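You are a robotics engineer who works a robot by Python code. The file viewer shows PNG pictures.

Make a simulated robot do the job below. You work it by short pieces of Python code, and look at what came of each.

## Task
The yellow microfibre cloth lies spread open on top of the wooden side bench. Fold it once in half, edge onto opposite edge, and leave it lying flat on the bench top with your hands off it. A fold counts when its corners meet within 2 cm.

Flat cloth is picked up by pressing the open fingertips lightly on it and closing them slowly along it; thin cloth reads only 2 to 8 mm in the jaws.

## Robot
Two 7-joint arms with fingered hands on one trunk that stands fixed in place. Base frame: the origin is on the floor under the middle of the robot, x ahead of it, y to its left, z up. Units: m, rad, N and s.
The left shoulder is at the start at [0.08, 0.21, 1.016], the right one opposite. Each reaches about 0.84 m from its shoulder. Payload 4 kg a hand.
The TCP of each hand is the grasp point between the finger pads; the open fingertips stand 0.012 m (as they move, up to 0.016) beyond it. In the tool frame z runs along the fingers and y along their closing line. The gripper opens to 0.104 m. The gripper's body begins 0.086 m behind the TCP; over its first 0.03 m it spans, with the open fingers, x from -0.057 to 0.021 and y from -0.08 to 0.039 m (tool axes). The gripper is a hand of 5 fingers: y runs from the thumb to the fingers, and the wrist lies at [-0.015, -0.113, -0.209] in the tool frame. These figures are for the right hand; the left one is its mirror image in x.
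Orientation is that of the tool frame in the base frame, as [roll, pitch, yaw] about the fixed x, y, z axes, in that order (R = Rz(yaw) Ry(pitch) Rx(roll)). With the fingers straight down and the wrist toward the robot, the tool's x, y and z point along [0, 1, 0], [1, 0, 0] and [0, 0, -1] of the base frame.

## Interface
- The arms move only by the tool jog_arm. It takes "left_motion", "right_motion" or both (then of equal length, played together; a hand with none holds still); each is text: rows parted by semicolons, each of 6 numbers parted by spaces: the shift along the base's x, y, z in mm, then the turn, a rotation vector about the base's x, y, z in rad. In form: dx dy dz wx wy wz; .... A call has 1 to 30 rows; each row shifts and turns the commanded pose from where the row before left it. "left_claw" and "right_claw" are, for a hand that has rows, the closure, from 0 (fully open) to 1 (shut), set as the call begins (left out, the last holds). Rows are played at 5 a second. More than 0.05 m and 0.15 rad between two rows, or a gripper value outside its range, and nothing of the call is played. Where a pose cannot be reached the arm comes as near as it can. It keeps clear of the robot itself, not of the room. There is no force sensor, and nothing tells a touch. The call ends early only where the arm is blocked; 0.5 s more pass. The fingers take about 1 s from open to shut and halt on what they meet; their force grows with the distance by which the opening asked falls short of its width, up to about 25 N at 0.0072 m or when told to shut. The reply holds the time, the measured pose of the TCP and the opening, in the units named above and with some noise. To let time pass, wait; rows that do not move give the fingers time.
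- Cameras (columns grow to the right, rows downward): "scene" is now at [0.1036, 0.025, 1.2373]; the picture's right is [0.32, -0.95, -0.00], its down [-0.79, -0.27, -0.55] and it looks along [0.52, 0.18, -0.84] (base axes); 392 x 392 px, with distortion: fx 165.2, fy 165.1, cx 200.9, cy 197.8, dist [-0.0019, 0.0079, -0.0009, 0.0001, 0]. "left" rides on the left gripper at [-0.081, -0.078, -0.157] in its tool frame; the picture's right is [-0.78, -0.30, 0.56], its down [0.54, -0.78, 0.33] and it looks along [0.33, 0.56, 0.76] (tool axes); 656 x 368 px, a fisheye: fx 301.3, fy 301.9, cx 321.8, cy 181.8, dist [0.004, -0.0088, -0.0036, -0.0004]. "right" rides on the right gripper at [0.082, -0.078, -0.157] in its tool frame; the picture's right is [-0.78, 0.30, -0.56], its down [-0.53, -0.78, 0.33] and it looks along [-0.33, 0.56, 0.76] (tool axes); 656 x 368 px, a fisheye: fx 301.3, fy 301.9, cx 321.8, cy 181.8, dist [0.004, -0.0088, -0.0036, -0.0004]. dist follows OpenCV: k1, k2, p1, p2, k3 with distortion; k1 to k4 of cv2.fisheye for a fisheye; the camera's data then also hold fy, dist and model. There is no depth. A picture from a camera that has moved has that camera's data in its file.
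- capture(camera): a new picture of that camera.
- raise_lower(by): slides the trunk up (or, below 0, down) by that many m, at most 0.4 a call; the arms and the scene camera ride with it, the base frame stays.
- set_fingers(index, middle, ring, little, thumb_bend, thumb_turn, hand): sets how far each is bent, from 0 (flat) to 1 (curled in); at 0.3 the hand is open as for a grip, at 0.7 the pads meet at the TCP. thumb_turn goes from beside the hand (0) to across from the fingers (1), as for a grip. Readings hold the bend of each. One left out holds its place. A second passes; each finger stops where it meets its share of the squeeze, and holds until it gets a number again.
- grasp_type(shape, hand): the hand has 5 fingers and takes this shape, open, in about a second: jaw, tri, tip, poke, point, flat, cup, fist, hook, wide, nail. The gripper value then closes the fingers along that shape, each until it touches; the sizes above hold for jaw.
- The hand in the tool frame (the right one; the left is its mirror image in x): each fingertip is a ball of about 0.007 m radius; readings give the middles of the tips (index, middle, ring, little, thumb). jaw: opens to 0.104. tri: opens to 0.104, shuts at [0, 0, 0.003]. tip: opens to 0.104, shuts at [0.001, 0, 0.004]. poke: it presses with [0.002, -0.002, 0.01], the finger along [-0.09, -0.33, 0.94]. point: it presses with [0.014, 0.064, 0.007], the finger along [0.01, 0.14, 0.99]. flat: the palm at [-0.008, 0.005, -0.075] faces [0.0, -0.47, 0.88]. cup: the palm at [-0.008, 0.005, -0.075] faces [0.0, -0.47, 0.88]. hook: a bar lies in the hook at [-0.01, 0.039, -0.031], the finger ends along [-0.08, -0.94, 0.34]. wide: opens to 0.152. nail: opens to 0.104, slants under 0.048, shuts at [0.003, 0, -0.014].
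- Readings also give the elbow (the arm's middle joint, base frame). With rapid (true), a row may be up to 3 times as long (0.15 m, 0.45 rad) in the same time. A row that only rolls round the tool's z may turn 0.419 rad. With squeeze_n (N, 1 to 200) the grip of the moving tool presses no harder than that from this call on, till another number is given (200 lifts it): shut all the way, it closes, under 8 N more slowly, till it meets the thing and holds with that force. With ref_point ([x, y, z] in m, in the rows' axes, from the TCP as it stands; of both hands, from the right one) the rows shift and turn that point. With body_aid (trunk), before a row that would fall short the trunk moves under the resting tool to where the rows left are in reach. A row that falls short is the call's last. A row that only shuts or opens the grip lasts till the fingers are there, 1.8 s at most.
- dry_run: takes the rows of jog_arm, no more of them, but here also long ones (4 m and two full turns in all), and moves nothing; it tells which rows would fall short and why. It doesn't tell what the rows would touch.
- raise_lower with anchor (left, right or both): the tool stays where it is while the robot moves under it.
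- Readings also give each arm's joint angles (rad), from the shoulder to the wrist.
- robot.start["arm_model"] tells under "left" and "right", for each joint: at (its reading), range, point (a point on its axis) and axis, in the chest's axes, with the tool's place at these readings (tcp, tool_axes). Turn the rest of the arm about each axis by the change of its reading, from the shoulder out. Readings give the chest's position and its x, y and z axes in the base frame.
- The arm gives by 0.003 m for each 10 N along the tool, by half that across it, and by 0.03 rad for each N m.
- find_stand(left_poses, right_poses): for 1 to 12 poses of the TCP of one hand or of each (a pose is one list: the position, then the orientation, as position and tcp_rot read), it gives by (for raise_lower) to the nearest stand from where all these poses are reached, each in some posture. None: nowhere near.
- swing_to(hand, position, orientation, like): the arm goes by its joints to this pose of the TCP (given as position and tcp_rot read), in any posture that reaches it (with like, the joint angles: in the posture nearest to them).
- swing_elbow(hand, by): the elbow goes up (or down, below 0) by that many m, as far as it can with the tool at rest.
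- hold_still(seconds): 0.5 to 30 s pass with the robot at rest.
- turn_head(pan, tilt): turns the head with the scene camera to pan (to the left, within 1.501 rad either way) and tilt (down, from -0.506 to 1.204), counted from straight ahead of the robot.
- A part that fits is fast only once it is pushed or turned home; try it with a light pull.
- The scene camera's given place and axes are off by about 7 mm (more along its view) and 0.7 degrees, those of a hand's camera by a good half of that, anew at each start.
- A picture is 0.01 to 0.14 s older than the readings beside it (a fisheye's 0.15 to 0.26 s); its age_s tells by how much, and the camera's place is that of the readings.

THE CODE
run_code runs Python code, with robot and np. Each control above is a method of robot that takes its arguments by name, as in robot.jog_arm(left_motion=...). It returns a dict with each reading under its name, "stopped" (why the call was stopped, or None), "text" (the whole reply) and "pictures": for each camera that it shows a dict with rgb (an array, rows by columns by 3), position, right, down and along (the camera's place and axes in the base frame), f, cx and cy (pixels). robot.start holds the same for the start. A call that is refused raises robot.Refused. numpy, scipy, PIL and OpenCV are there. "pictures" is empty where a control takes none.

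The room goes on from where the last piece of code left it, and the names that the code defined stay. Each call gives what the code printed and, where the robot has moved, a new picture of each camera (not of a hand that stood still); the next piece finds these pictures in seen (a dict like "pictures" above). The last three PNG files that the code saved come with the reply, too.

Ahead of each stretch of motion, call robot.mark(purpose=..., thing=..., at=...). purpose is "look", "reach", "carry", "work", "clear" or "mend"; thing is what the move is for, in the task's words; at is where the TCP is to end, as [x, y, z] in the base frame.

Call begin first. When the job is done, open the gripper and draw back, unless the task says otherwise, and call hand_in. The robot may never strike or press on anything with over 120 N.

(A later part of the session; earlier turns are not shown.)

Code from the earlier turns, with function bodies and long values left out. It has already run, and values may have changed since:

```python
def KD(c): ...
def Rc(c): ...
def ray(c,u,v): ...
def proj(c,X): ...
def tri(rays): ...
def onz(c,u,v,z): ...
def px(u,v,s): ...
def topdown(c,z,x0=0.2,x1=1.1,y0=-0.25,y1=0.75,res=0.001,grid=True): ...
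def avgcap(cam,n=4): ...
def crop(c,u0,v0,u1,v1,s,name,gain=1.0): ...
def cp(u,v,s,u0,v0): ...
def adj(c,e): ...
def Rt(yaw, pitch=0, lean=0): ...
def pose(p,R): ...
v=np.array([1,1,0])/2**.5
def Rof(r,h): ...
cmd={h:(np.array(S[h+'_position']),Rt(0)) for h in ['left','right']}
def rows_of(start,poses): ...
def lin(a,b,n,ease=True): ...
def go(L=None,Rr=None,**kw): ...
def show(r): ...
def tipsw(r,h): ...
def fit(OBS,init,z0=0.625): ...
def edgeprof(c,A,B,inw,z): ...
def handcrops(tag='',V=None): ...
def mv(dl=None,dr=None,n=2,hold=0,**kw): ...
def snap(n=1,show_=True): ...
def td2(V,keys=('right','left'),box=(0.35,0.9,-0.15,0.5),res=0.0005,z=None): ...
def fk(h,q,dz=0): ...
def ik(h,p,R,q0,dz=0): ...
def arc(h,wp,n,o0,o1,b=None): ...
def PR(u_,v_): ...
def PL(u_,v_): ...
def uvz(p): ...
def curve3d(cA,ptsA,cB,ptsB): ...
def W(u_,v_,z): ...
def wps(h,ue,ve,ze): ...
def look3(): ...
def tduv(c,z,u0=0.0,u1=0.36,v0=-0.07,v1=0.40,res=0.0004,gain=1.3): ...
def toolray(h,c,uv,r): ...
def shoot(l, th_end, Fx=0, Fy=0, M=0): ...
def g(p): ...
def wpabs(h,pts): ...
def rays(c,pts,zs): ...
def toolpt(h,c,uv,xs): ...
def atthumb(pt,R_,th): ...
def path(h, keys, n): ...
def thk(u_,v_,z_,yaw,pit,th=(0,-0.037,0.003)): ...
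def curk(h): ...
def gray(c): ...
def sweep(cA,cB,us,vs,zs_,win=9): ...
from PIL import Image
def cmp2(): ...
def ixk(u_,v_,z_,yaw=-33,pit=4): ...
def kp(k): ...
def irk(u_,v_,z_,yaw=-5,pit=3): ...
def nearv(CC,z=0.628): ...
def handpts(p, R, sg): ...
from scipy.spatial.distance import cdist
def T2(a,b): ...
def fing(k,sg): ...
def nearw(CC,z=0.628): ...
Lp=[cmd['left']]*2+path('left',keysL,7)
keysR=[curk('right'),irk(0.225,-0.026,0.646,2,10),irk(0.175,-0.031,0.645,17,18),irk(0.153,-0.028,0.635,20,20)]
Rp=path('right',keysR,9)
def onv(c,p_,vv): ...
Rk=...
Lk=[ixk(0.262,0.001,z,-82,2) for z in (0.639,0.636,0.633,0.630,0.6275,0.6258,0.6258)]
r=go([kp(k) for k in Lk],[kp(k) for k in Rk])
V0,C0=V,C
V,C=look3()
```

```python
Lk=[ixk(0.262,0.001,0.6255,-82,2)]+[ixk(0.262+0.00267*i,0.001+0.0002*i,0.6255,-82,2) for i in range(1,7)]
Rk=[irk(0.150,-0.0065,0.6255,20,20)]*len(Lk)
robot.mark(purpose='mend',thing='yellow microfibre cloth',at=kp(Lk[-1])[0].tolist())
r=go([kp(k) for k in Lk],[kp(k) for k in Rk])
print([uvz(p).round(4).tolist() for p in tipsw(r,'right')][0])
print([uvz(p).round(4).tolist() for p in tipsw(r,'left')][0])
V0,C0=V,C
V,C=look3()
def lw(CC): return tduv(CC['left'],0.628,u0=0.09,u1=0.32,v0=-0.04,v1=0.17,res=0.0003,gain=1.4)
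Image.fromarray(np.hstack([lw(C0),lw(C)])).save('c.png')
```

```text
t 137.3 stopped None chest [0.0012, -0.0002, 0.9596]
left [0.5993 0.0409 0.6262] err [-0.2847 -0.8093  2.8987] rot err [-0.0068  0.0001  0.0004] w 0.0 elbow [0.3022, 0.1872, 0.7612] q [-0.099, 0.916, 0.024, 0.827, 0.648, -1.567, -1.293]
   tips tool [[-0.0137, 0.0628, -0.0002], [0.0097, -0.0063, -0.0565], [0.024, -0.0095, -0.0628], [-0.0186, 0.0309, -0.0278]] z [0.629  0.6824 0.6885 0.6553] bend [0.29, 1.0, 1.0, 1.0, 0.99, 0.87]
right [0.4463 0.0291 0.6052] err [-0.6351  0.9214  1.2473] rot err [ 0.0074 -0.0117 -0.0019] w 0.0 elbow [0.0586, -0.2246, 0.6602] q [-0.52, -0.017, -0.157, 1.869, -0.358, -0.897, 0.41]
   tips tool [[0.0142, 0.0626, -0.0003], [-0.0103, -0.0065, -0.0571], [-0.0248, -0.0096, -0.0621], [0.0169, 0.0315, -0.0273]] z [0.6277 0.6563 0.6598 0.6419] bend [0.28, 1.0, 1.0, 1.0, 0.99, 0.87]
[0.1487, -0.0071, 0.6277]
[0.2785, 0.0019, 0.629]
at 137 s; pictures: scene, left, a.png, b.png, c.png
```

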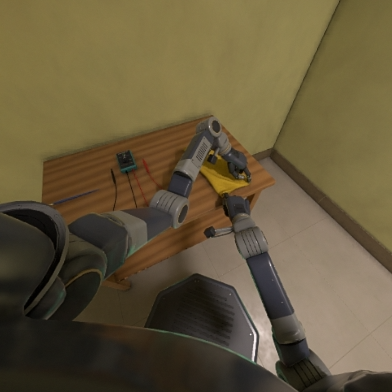

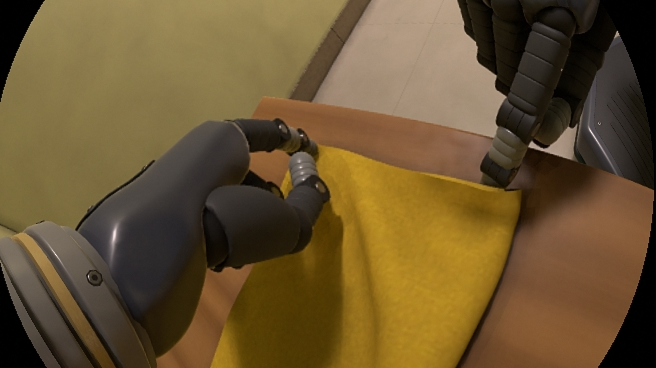

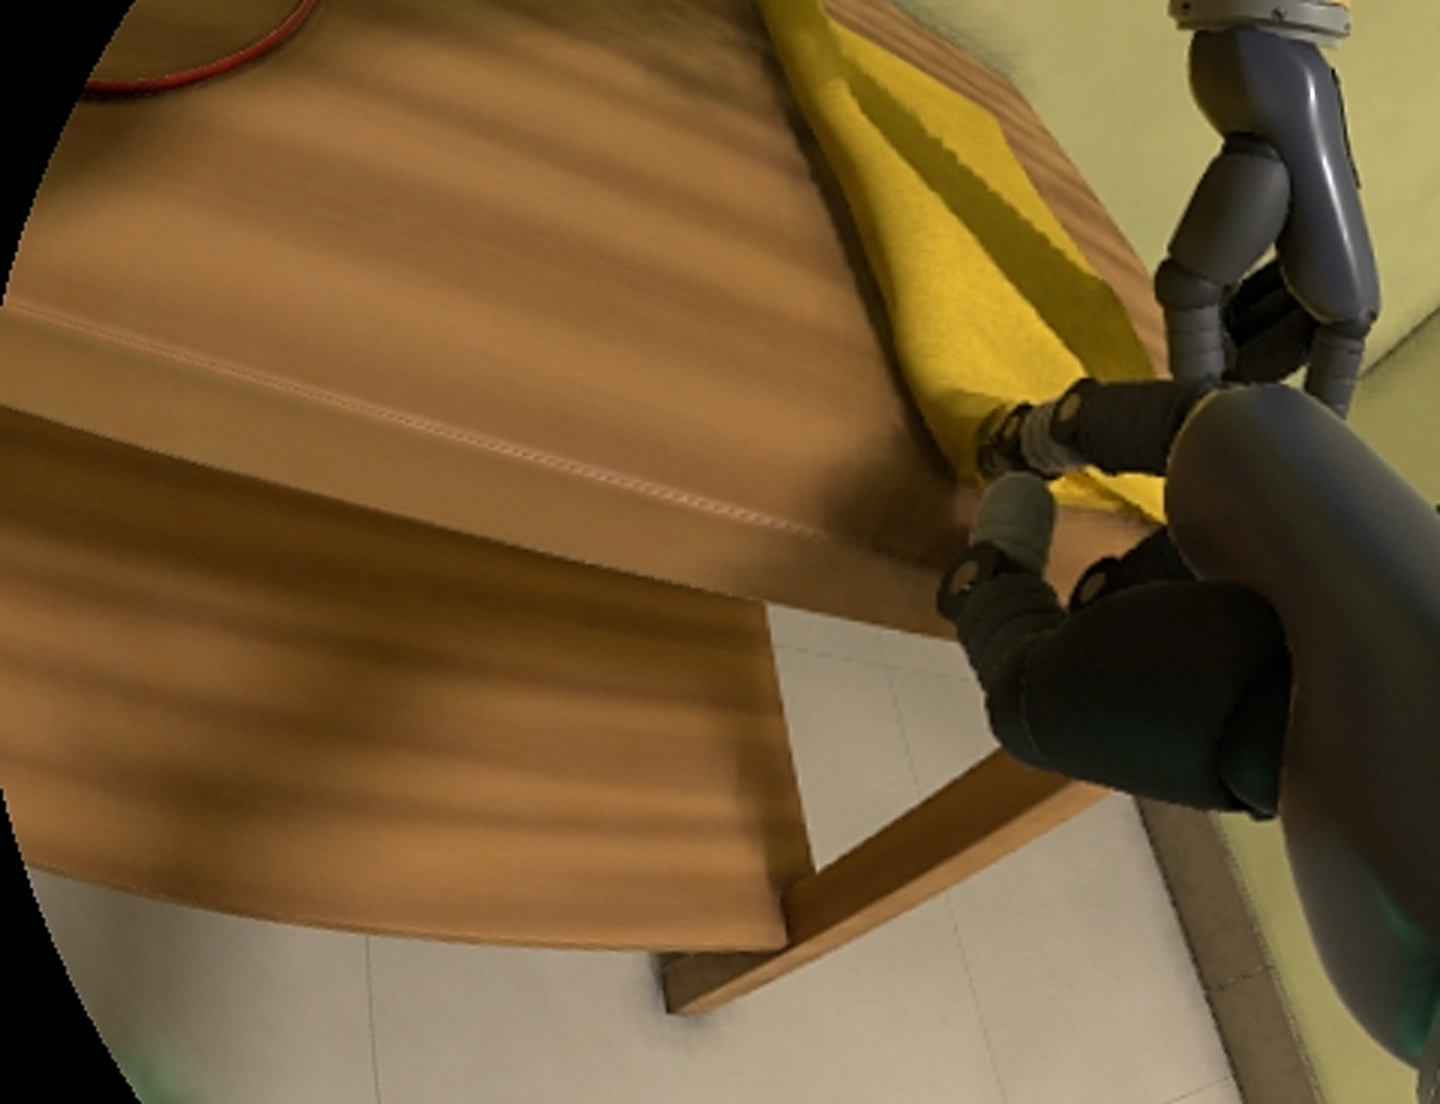

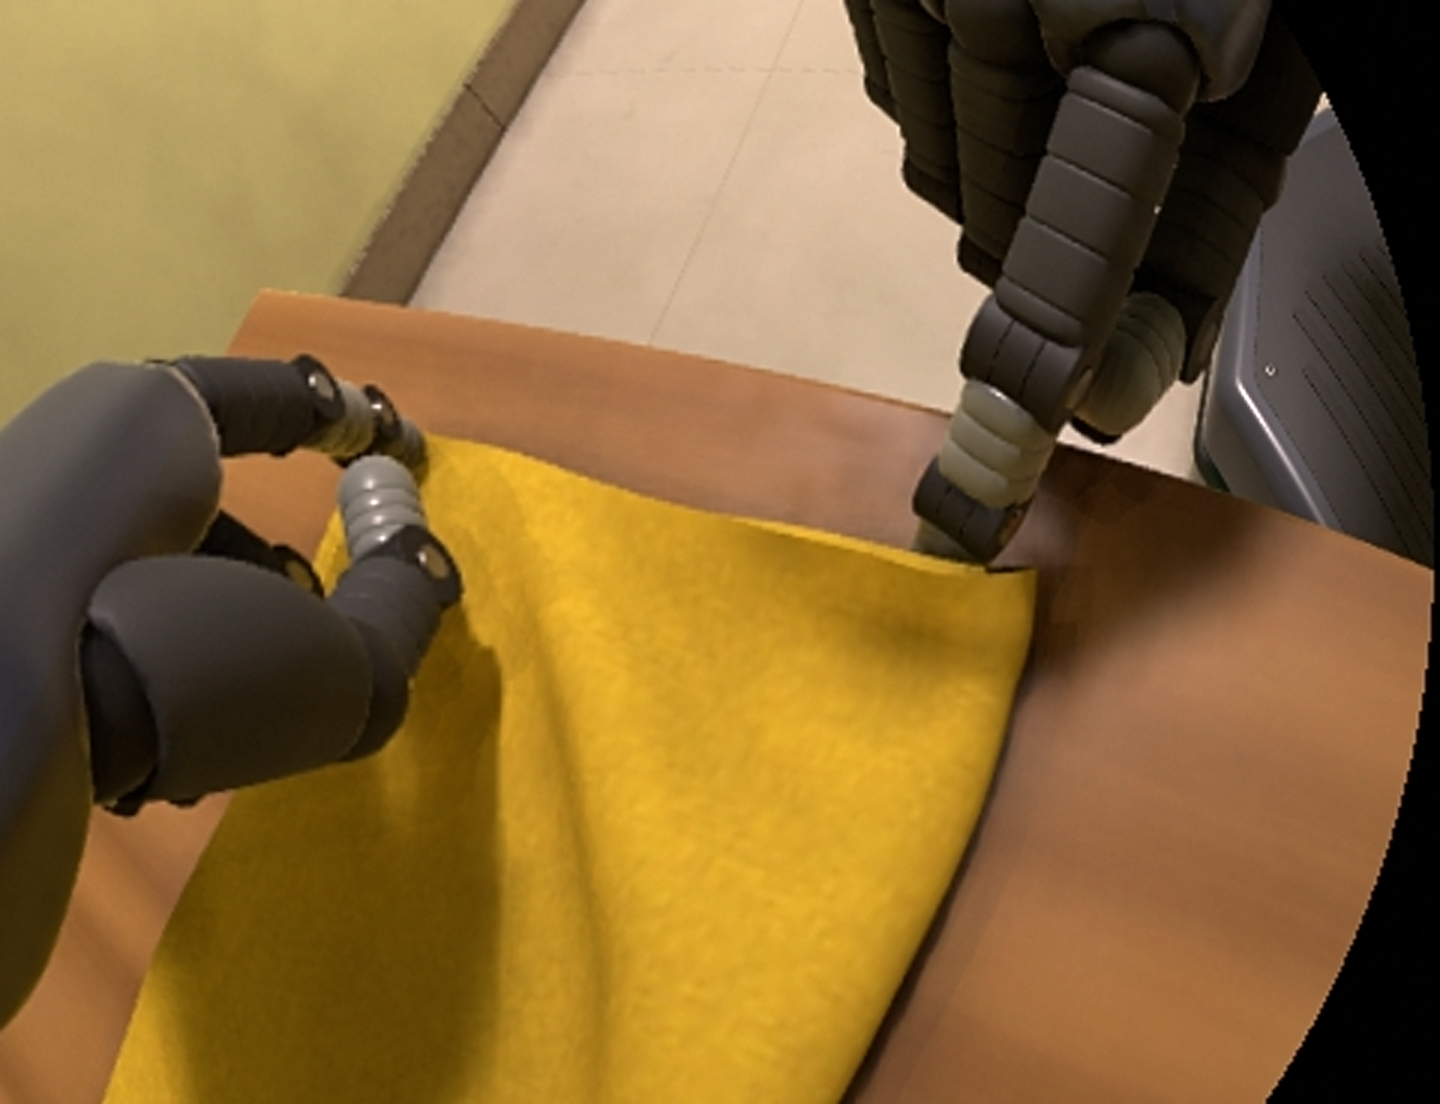

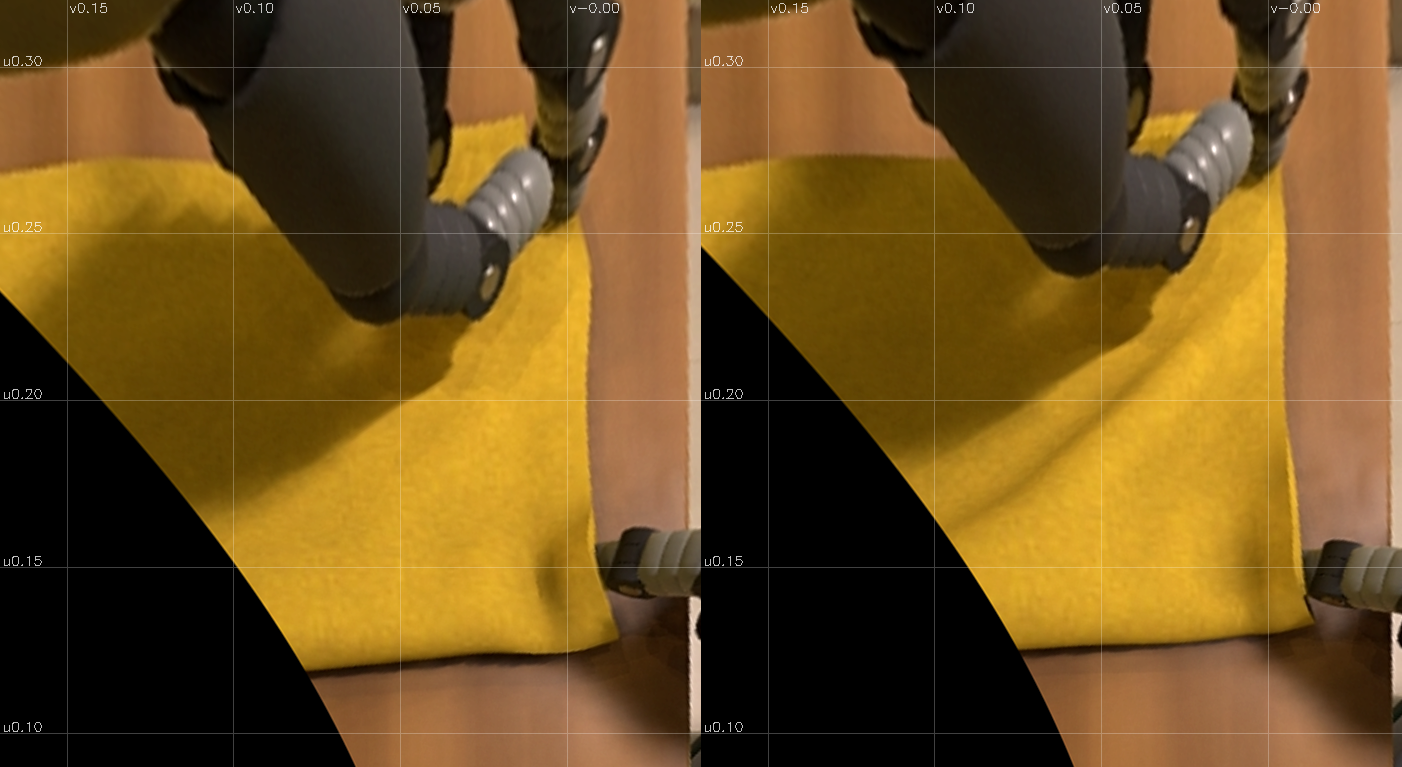

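```python
Rk=[irk(0.1505,-0.0065,0.629,20,20),irk(0.153,-0.006,0.6318,20,20),irk(0.159,-0.005,0.6322,20,20),irk(0.166,-0.0035,0.6322,20,20),irk(0.173,-0.002,0.6322,20,20),irk(0.179,-0.0005,0.632,20,20),irk(0.181,0.0,0.629,20,20),irk(0.181,0.0,0.6255,20,20)]
robot.mark(purpose='mend',thing='yellow microfibre cloth',at=kp(Rk[-1])[0].tolist())
print(round(cdist(handpts(*cmd['left'],-1),handpts(*kp(Rk[-1]),1)).min(),3))
r=go(None,[kp(k) for k in Rk])
print([uvz(p).round(4).tolist() for p in tipsw(r,'right')][0])
print([uvz(p).round(4).tolist() for p in tipsw(r,'left')][0])
V0,C0=V,C
V,C=look3()
Image.fromarray(np.hstack([lw(C0),lw(C)])).save('c.png')
```

```text
0.049
t 139.4 stopped None chest [0.0014, -0.0001, 0.9596]
left [0.5998 0.0411 0.6262] err [ 0.2153 -0.6093  2.8987] rot err [-0.0068  0.0001  0.0014] w 0.0 elbow [0.3022, 0.1872, 0.7612] q [-0.099, 0.916, 0.024, 0.827, 0.648, -1.566, -1.292]
   tips tool [[-0.014, 0.0632, -0.0004], [0.0097, -0.0063, -0.0565], [0.024, -0.0095, -0.0628], [-0.0186, 0.0309, -0.0278]] z [0.6292 0.6824 0.6885 0.6553] bend [0.29, 1.0, 1.0, 1.0, 0.99, 0.87]
right [0.4734 0.0099 0.6058] err [-0.0516 -0.9545  1.8473] rot err [ 0.0051 -0.0083  0.0011] w 0.0 elbow [0.0682, -0.2183, 0.6596] q [-0.461, 0.024, -0.105, 1.833, -0.236, -0.874, 0.274]
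   tips tool [[0.0148, 0.0635, -0.0004], [-0.0103, -0.0065, -0.0571], [-0.0248, -0.0096, -0.0621], [0.0169, 0.0315, -0.0273]] z [0.6285 0.657  0.6605 0.6425] bend [0.27, 1.0, 1.0, 1.0, 0.99, 0.87]
[0.1811, -0.0004, 0.6285]
[0.2789, 0.002, 0.6292]
at 139 s; pictures: scene, right, a.png, b.png, c.png
```

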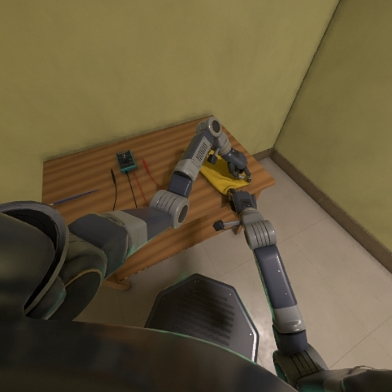

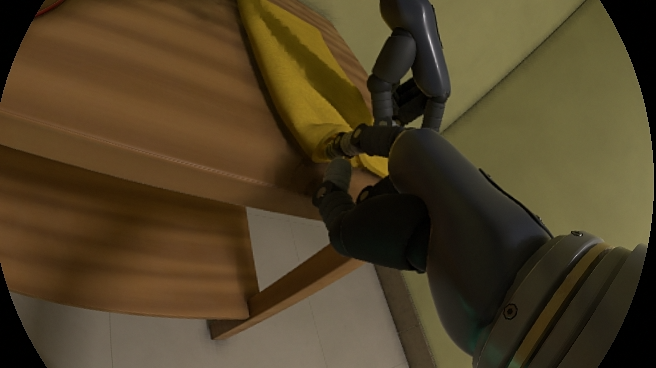

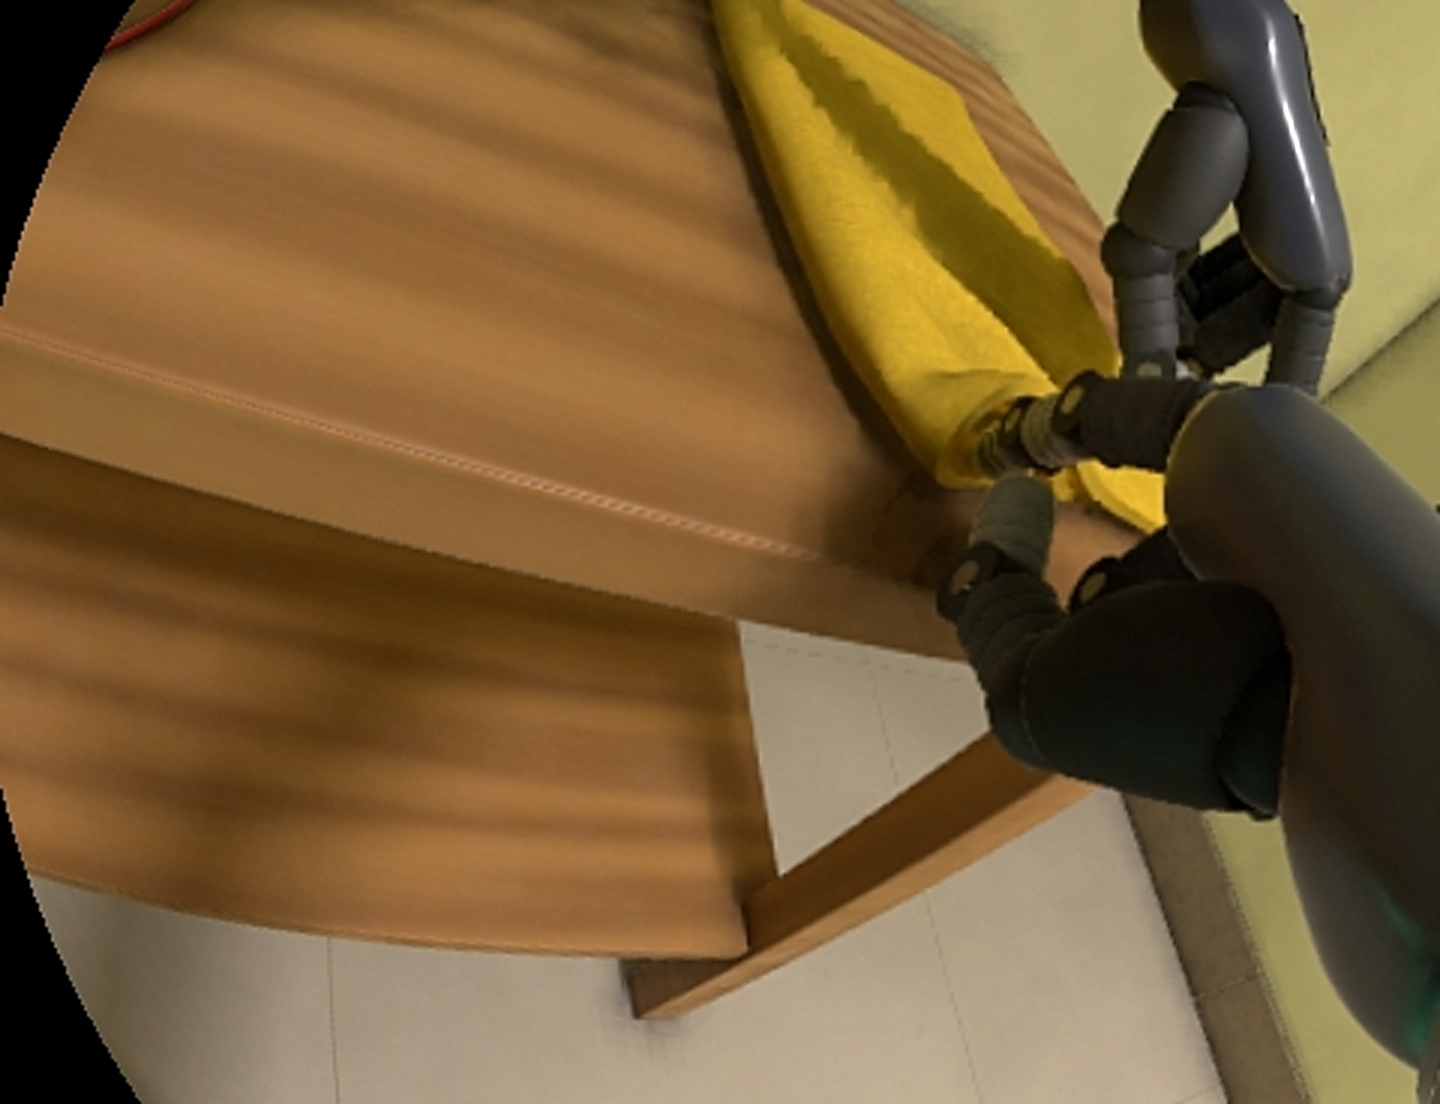

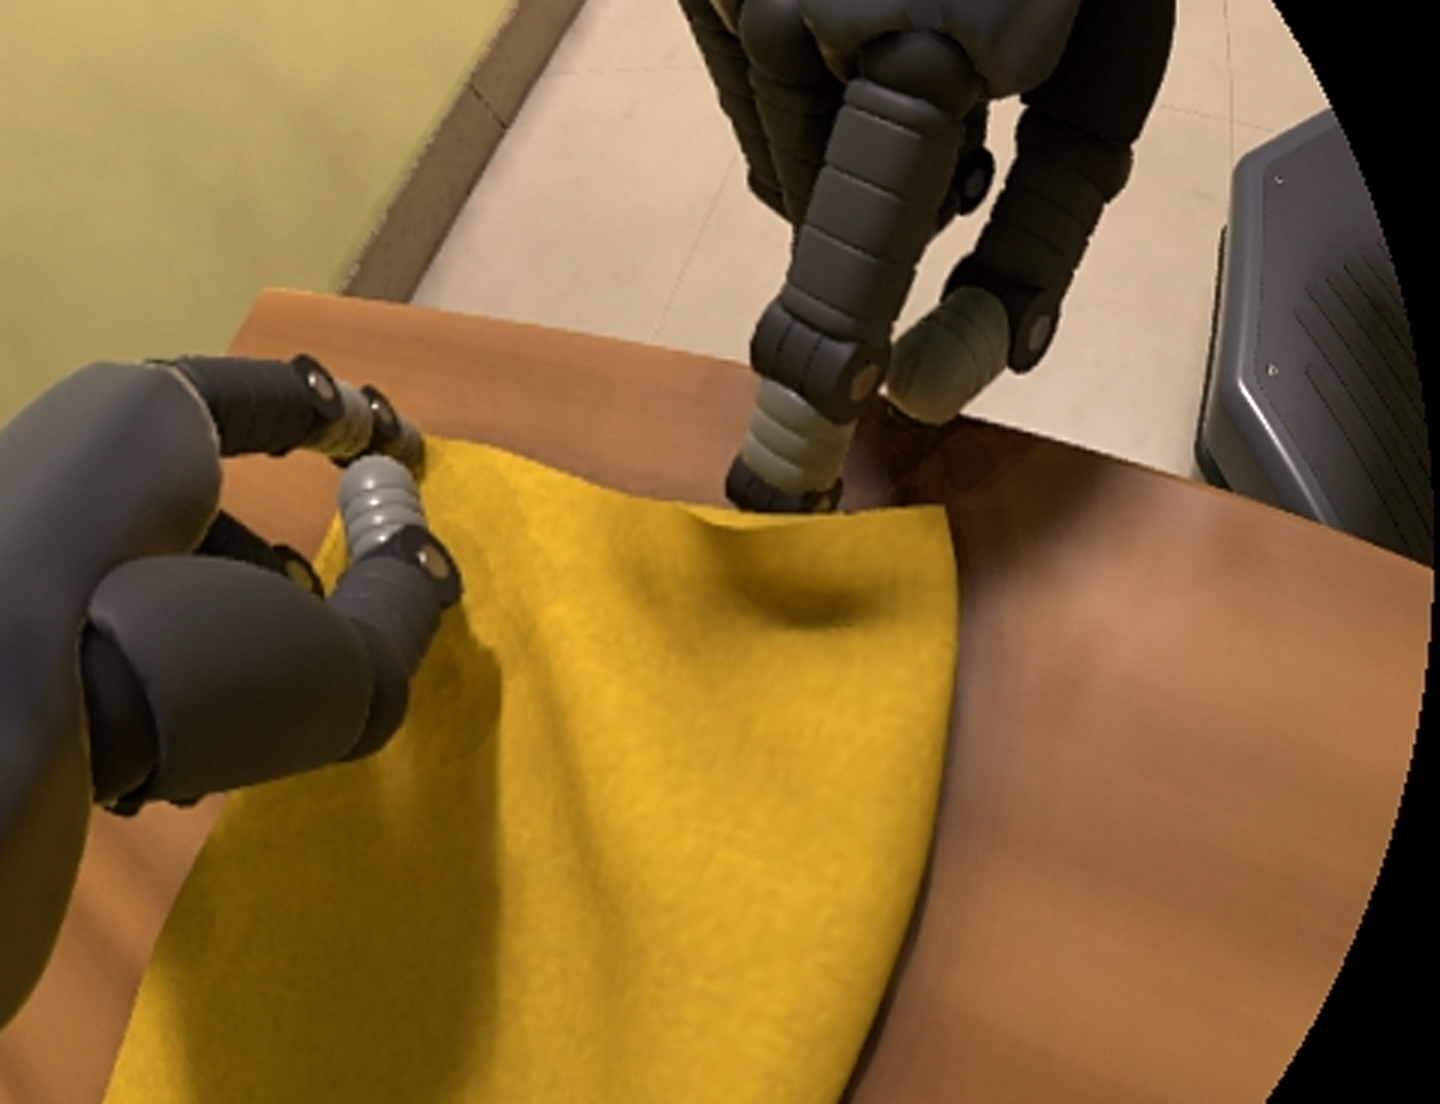

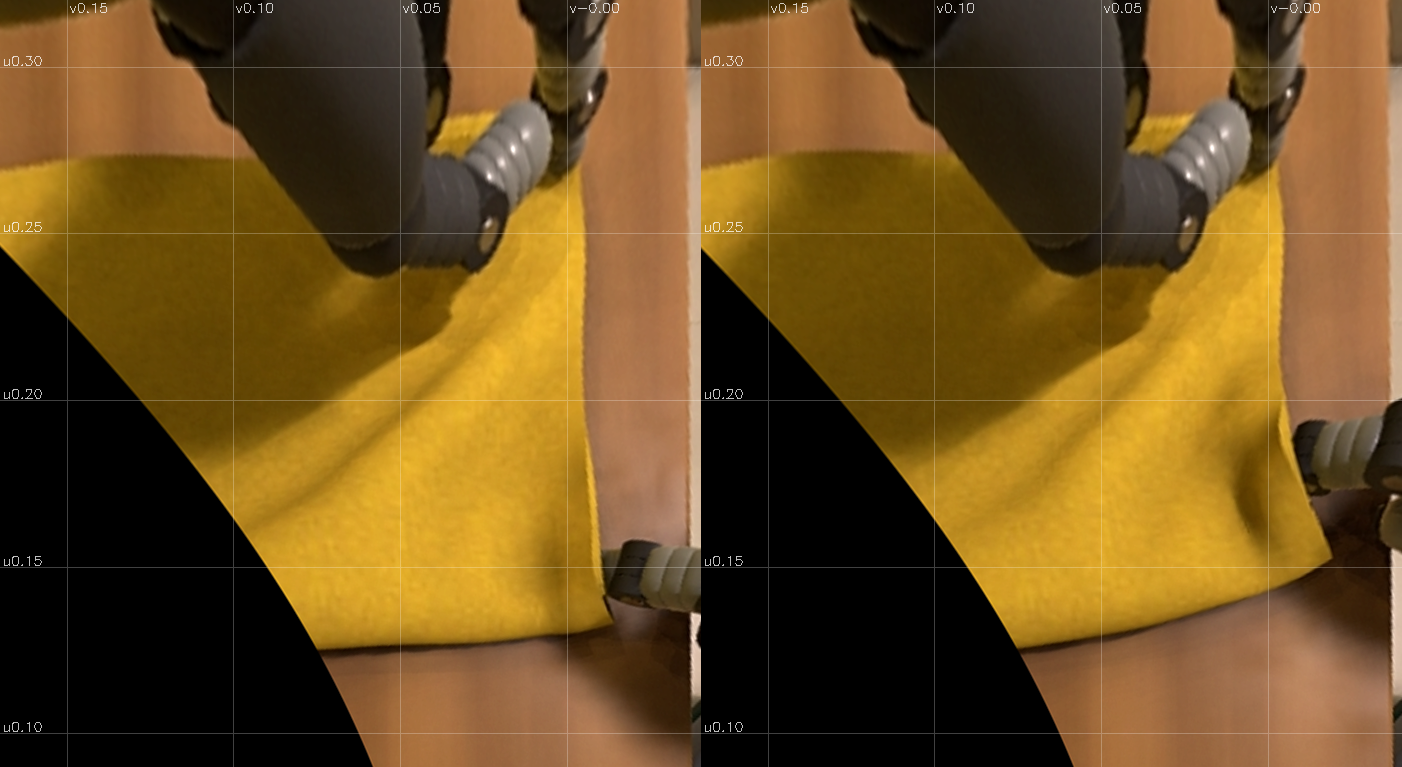

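```python
n=8
Rk=[irk(0.181-0.026*i/n,0.0-0.003*i/n,0.6255,20,20) for i in range(1,n+1)]
Lk=[ixk(0.278+0.004*max(0,i-4)/4,0.0022,0.6255,-82,2) for i in range(1,n+1)]
robot.mark(purpose='mend',thing='yellow microfibre cloth',at=kp(Rk[-1])[0].tolist())
r=go([kp(k) for k in Lk],[kp(k) for k in Rk])
print([uvz(p).round(4).tolist() for p in tipsw(r,'right')][0])
print([uvz(p).round(4).tolist() for p in tipsw(r,'left')][0])
V0,C0=V,C
V,C=look3()
Image.fromarray(np.hstack([lw(C0),lw(C)])).save('c.png')
```

```text
t 141.5 stopped None chest [0.0013, -0.0003, 0.9596]
left [0.6036 0.0389 0.6262] err [1.201  0.005  2.8987] rot err [-0.0075 -0.0021  0.0004] w 0.0 elbow [0.3048, 0.1871, 0.7607] q [-0.103, 0.929, 0.024, 0.803, 0.649, -1.553, -1.297]
   tips tool [[-0.014, 0.0632, -0.0004], [0.0097, -0.0063, -0.0565], [0.024, -0.0095, -0.0628], [-0.0186, 0.0309, -0.0278]] z [0.6293 0.6824 0.6886 0.6553] bend [0.29, 1.0, 1.0, 1.0, 0.99, 0.87]
right [0.455  0.0258 0.606 ] err [ 2.0545 -1.318   2.0473] rot err [ 0.0073 -0.0085 -0.0059] w 0.096 elbow [0.0655, -0.2225, 0.6573] q [-0.508, 0.002, -0.15, 1.854, -0.339, -0.897, 0.389]
   tips tool [[0.0126, 0.0613, 0.0], [-0.0103, -0.0065, -0.0571], [-0.0248, -0.0096, -0.0621], [0.0169, 0.0315, -0.0273]] z [0.6276 0.6571 0.6607 0.6427] bend [0.29, 1.0, 1.0, 1.0, 0.99, 0.87]
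[0.1585, -0.0049, 0.6276]
[0.2831, 0.003, 0.6293]
at 141 s; pictures: scene, right, left, a.png, b.png, c.png
```

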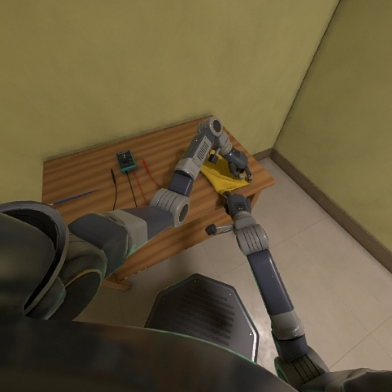

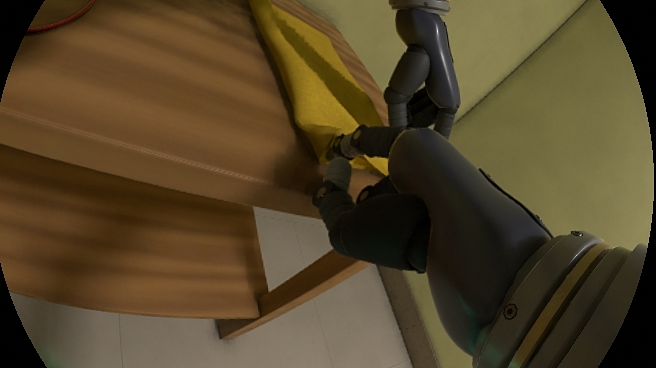

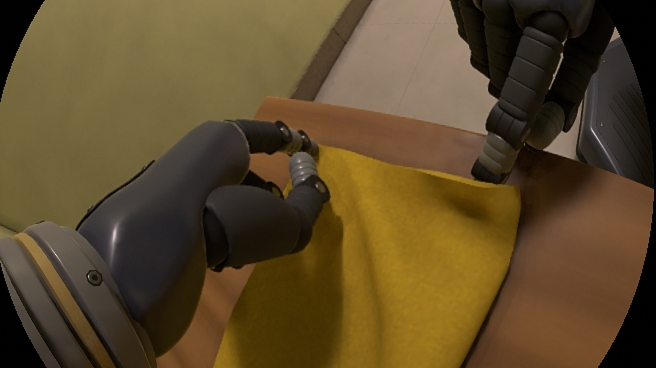

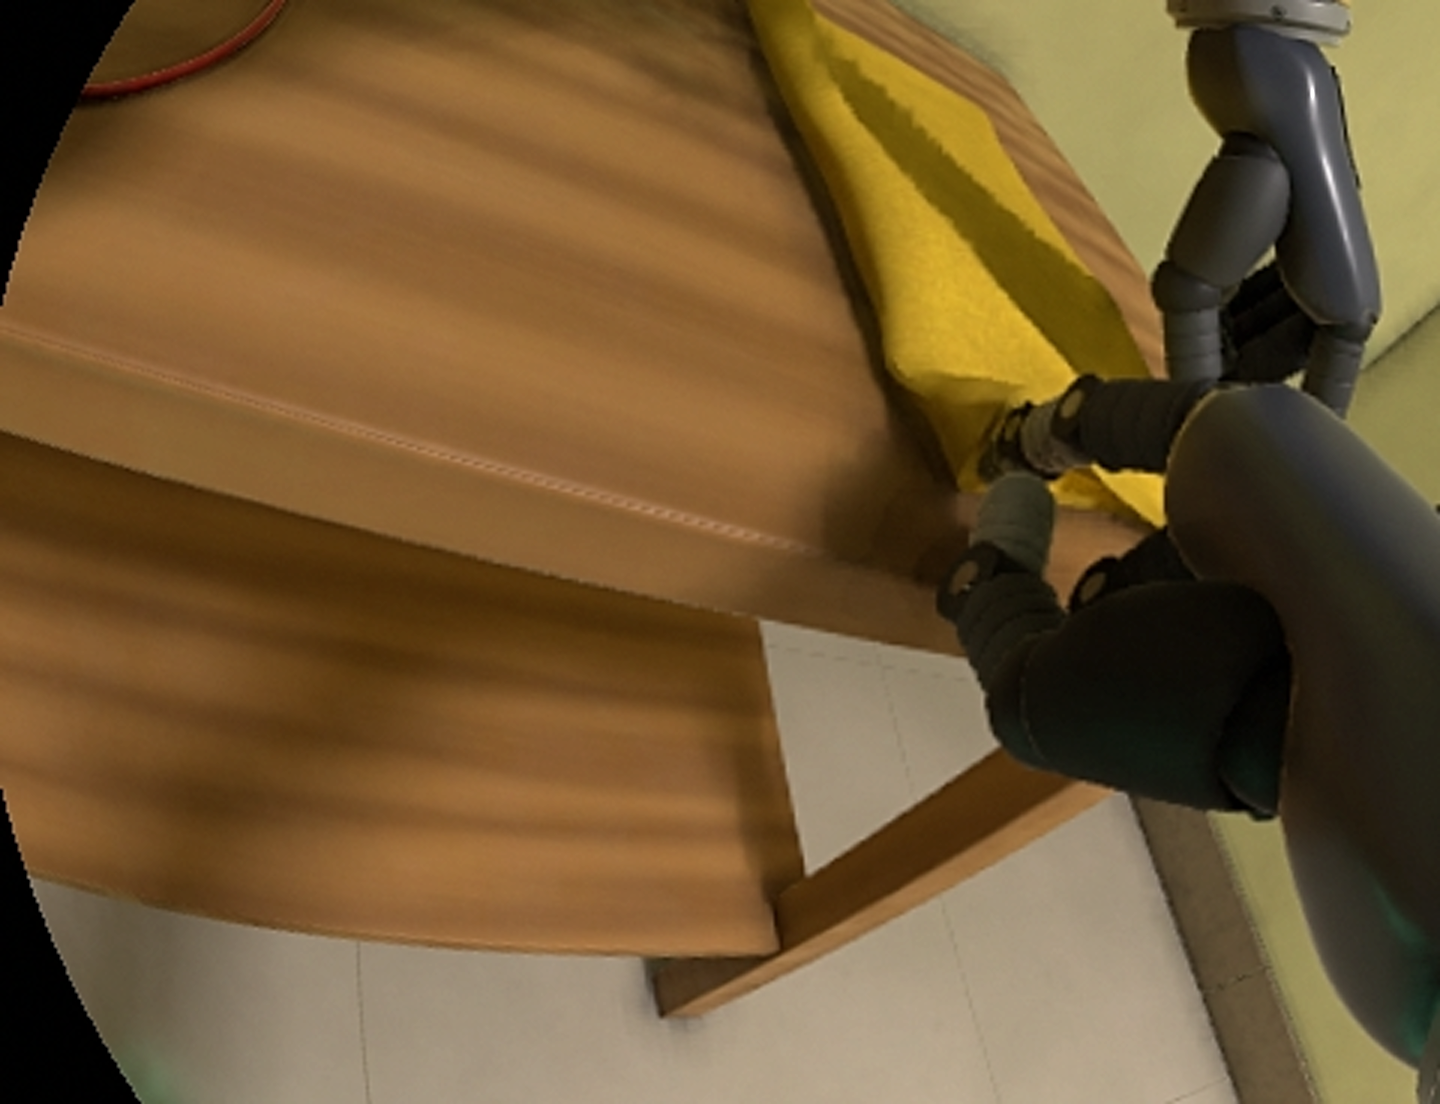

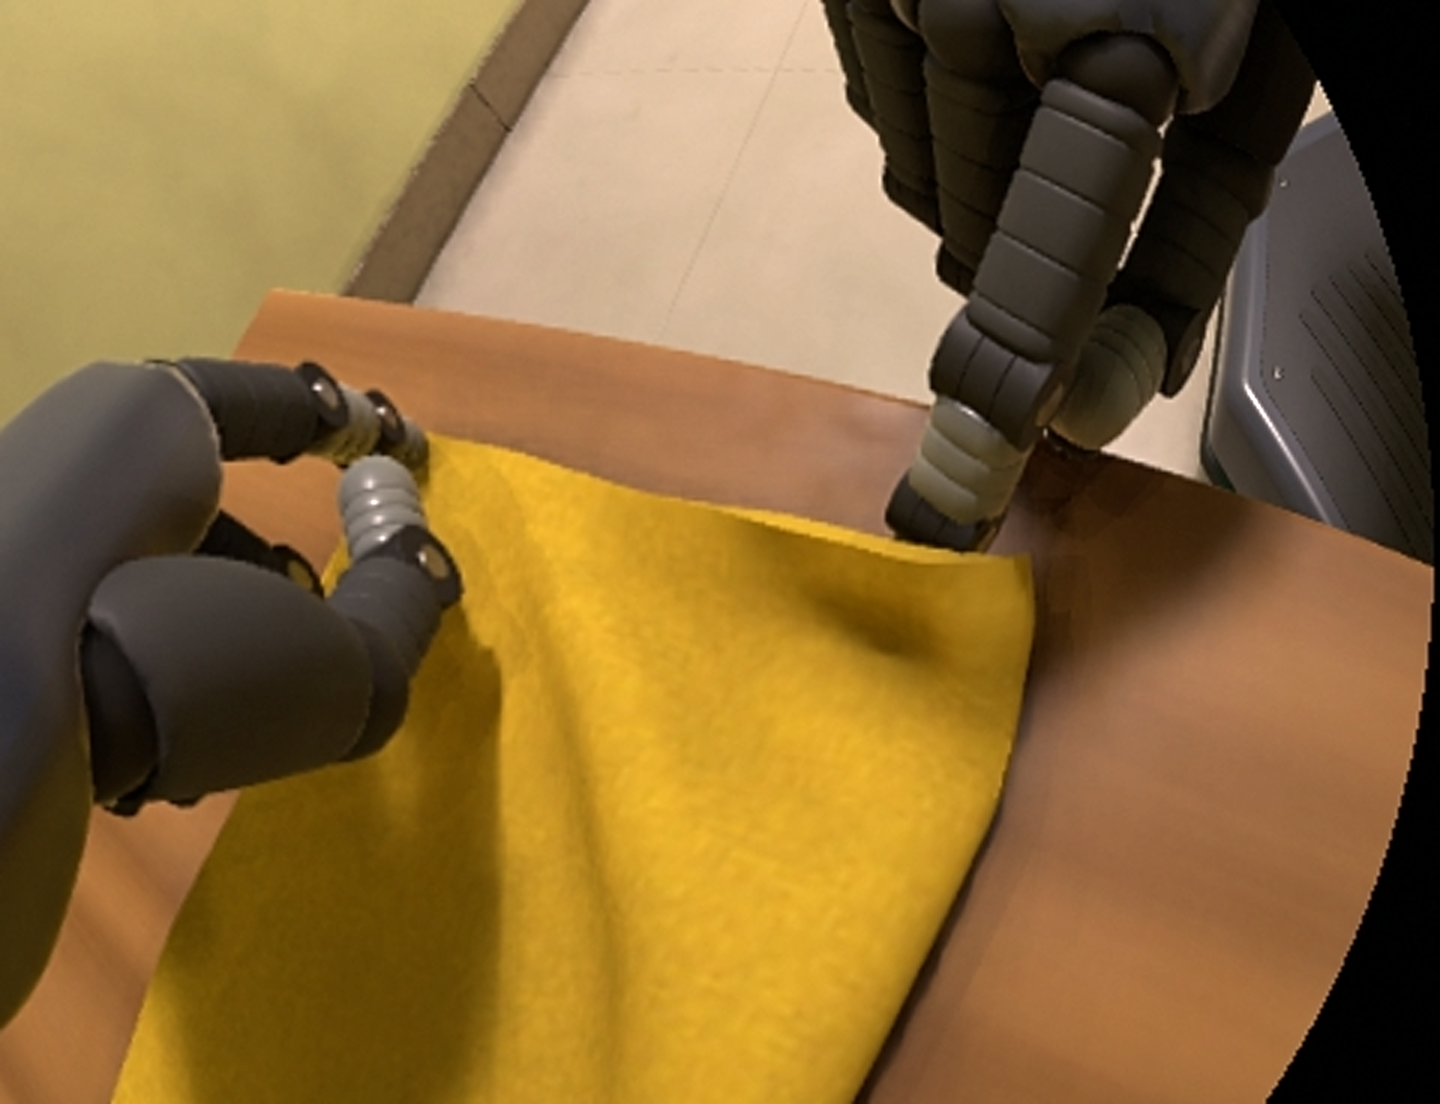

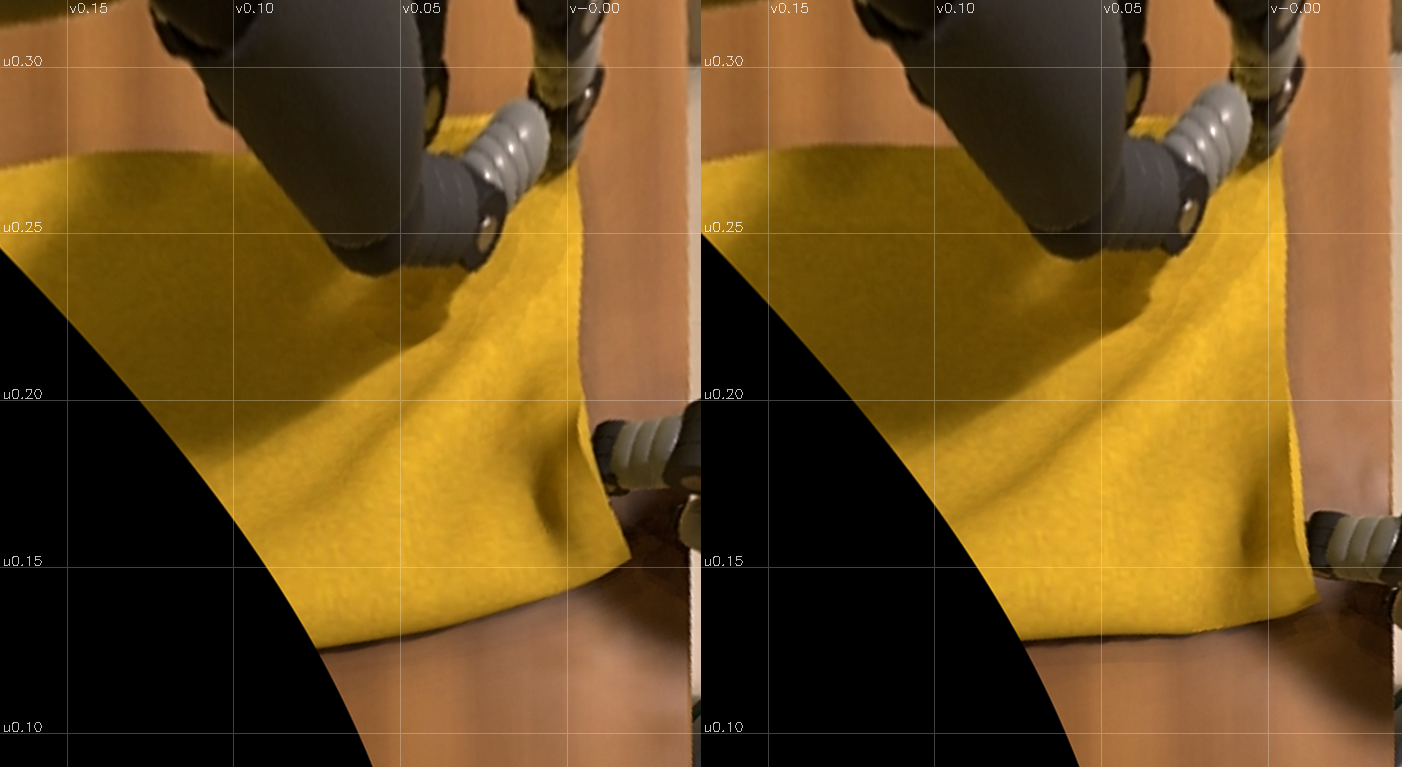

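```python
Rk=[irk(0.158,-0.003,0.6255,20,20),irk(0.160,-0.004,0.630,20,20),irk(0.161,-0.009,0.6325,20,20),irk(0.162,-0.016,0.6335,20,20),irk(0.164,-0.023,0.634,20,20),irk(0.166,-0.029,0.634,20,20)]
robot.mark(purpose='mend',thing='yellow microfibre cloth',at=kp(Rk[-1])[0].tolist())
r=go(None,[kp(k) for k in Rk])
print([uvz(p).round(4).tolist() for p in tipsw(r,'right')][0])
print([uvz(p).round(4).tolist() for p in tipsw(r,'left')][0])
V0,C0=V,C
V,C=look3()
crop(V['right'],280,102,400,182,12,'a.png',1.7)
Image.fromarray(np.hstack([lw(C0),lw(C)])).save('c.png')
```

```text
t 143.9 stopped None chest [0.0015, -0.0002, 0.9595]
left [0.6035 0.0388 0.6262] err [ 1.101  -0.095   2.8987] rot err [-0.0075 -0.0021  0.0004] w 0.0 elbow [0.3048, 0.1871, 0.7607] q [-0.103, 0.929, 0.024, 0.805, 0.649, -1.553, -1.295]
   tips tool [[-0.014, 0.0632, -0.0004], [0.0097, -0.0063, -0.0565], [0.024, -0.0095, -0.0628], [-0.0186, 0.0309, -0.0278]] z [0.6293 0.6824 0.6886 0.6553] bend [0.29, 1.0, 1.0, 1.0, 0.99, 0.87]
right [0.442  0.001  0.6121] err [-0.3389  0.045  -0.3527] rot err [-0.0001 -0.0027 -0.0019] w 0.096 elbow [0.0462, -0.2311, 0.6619] q [-0.476, -0.066, -0.119, 1.943, -0.271, -0.908, 0.298]
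   tips tool [[0.0138, 0.0634, 0.0002], [-0.0103, -0.0065, -0.0571], [-0.0248, -0.0096, -0.0621], [0.0169, 0.0315, -0.0273]] z [0.6337 0.6635 0.6671 0.6486] bend [0.29, 1.0, 1.0, 1.0, 0.99, 0.87]
[0.1663, -0.029, 0.6337]
[0.2831, 0.0029, 0.6293]
at 144 s; pictures: scene, right, b.png, a.png, c.png
```

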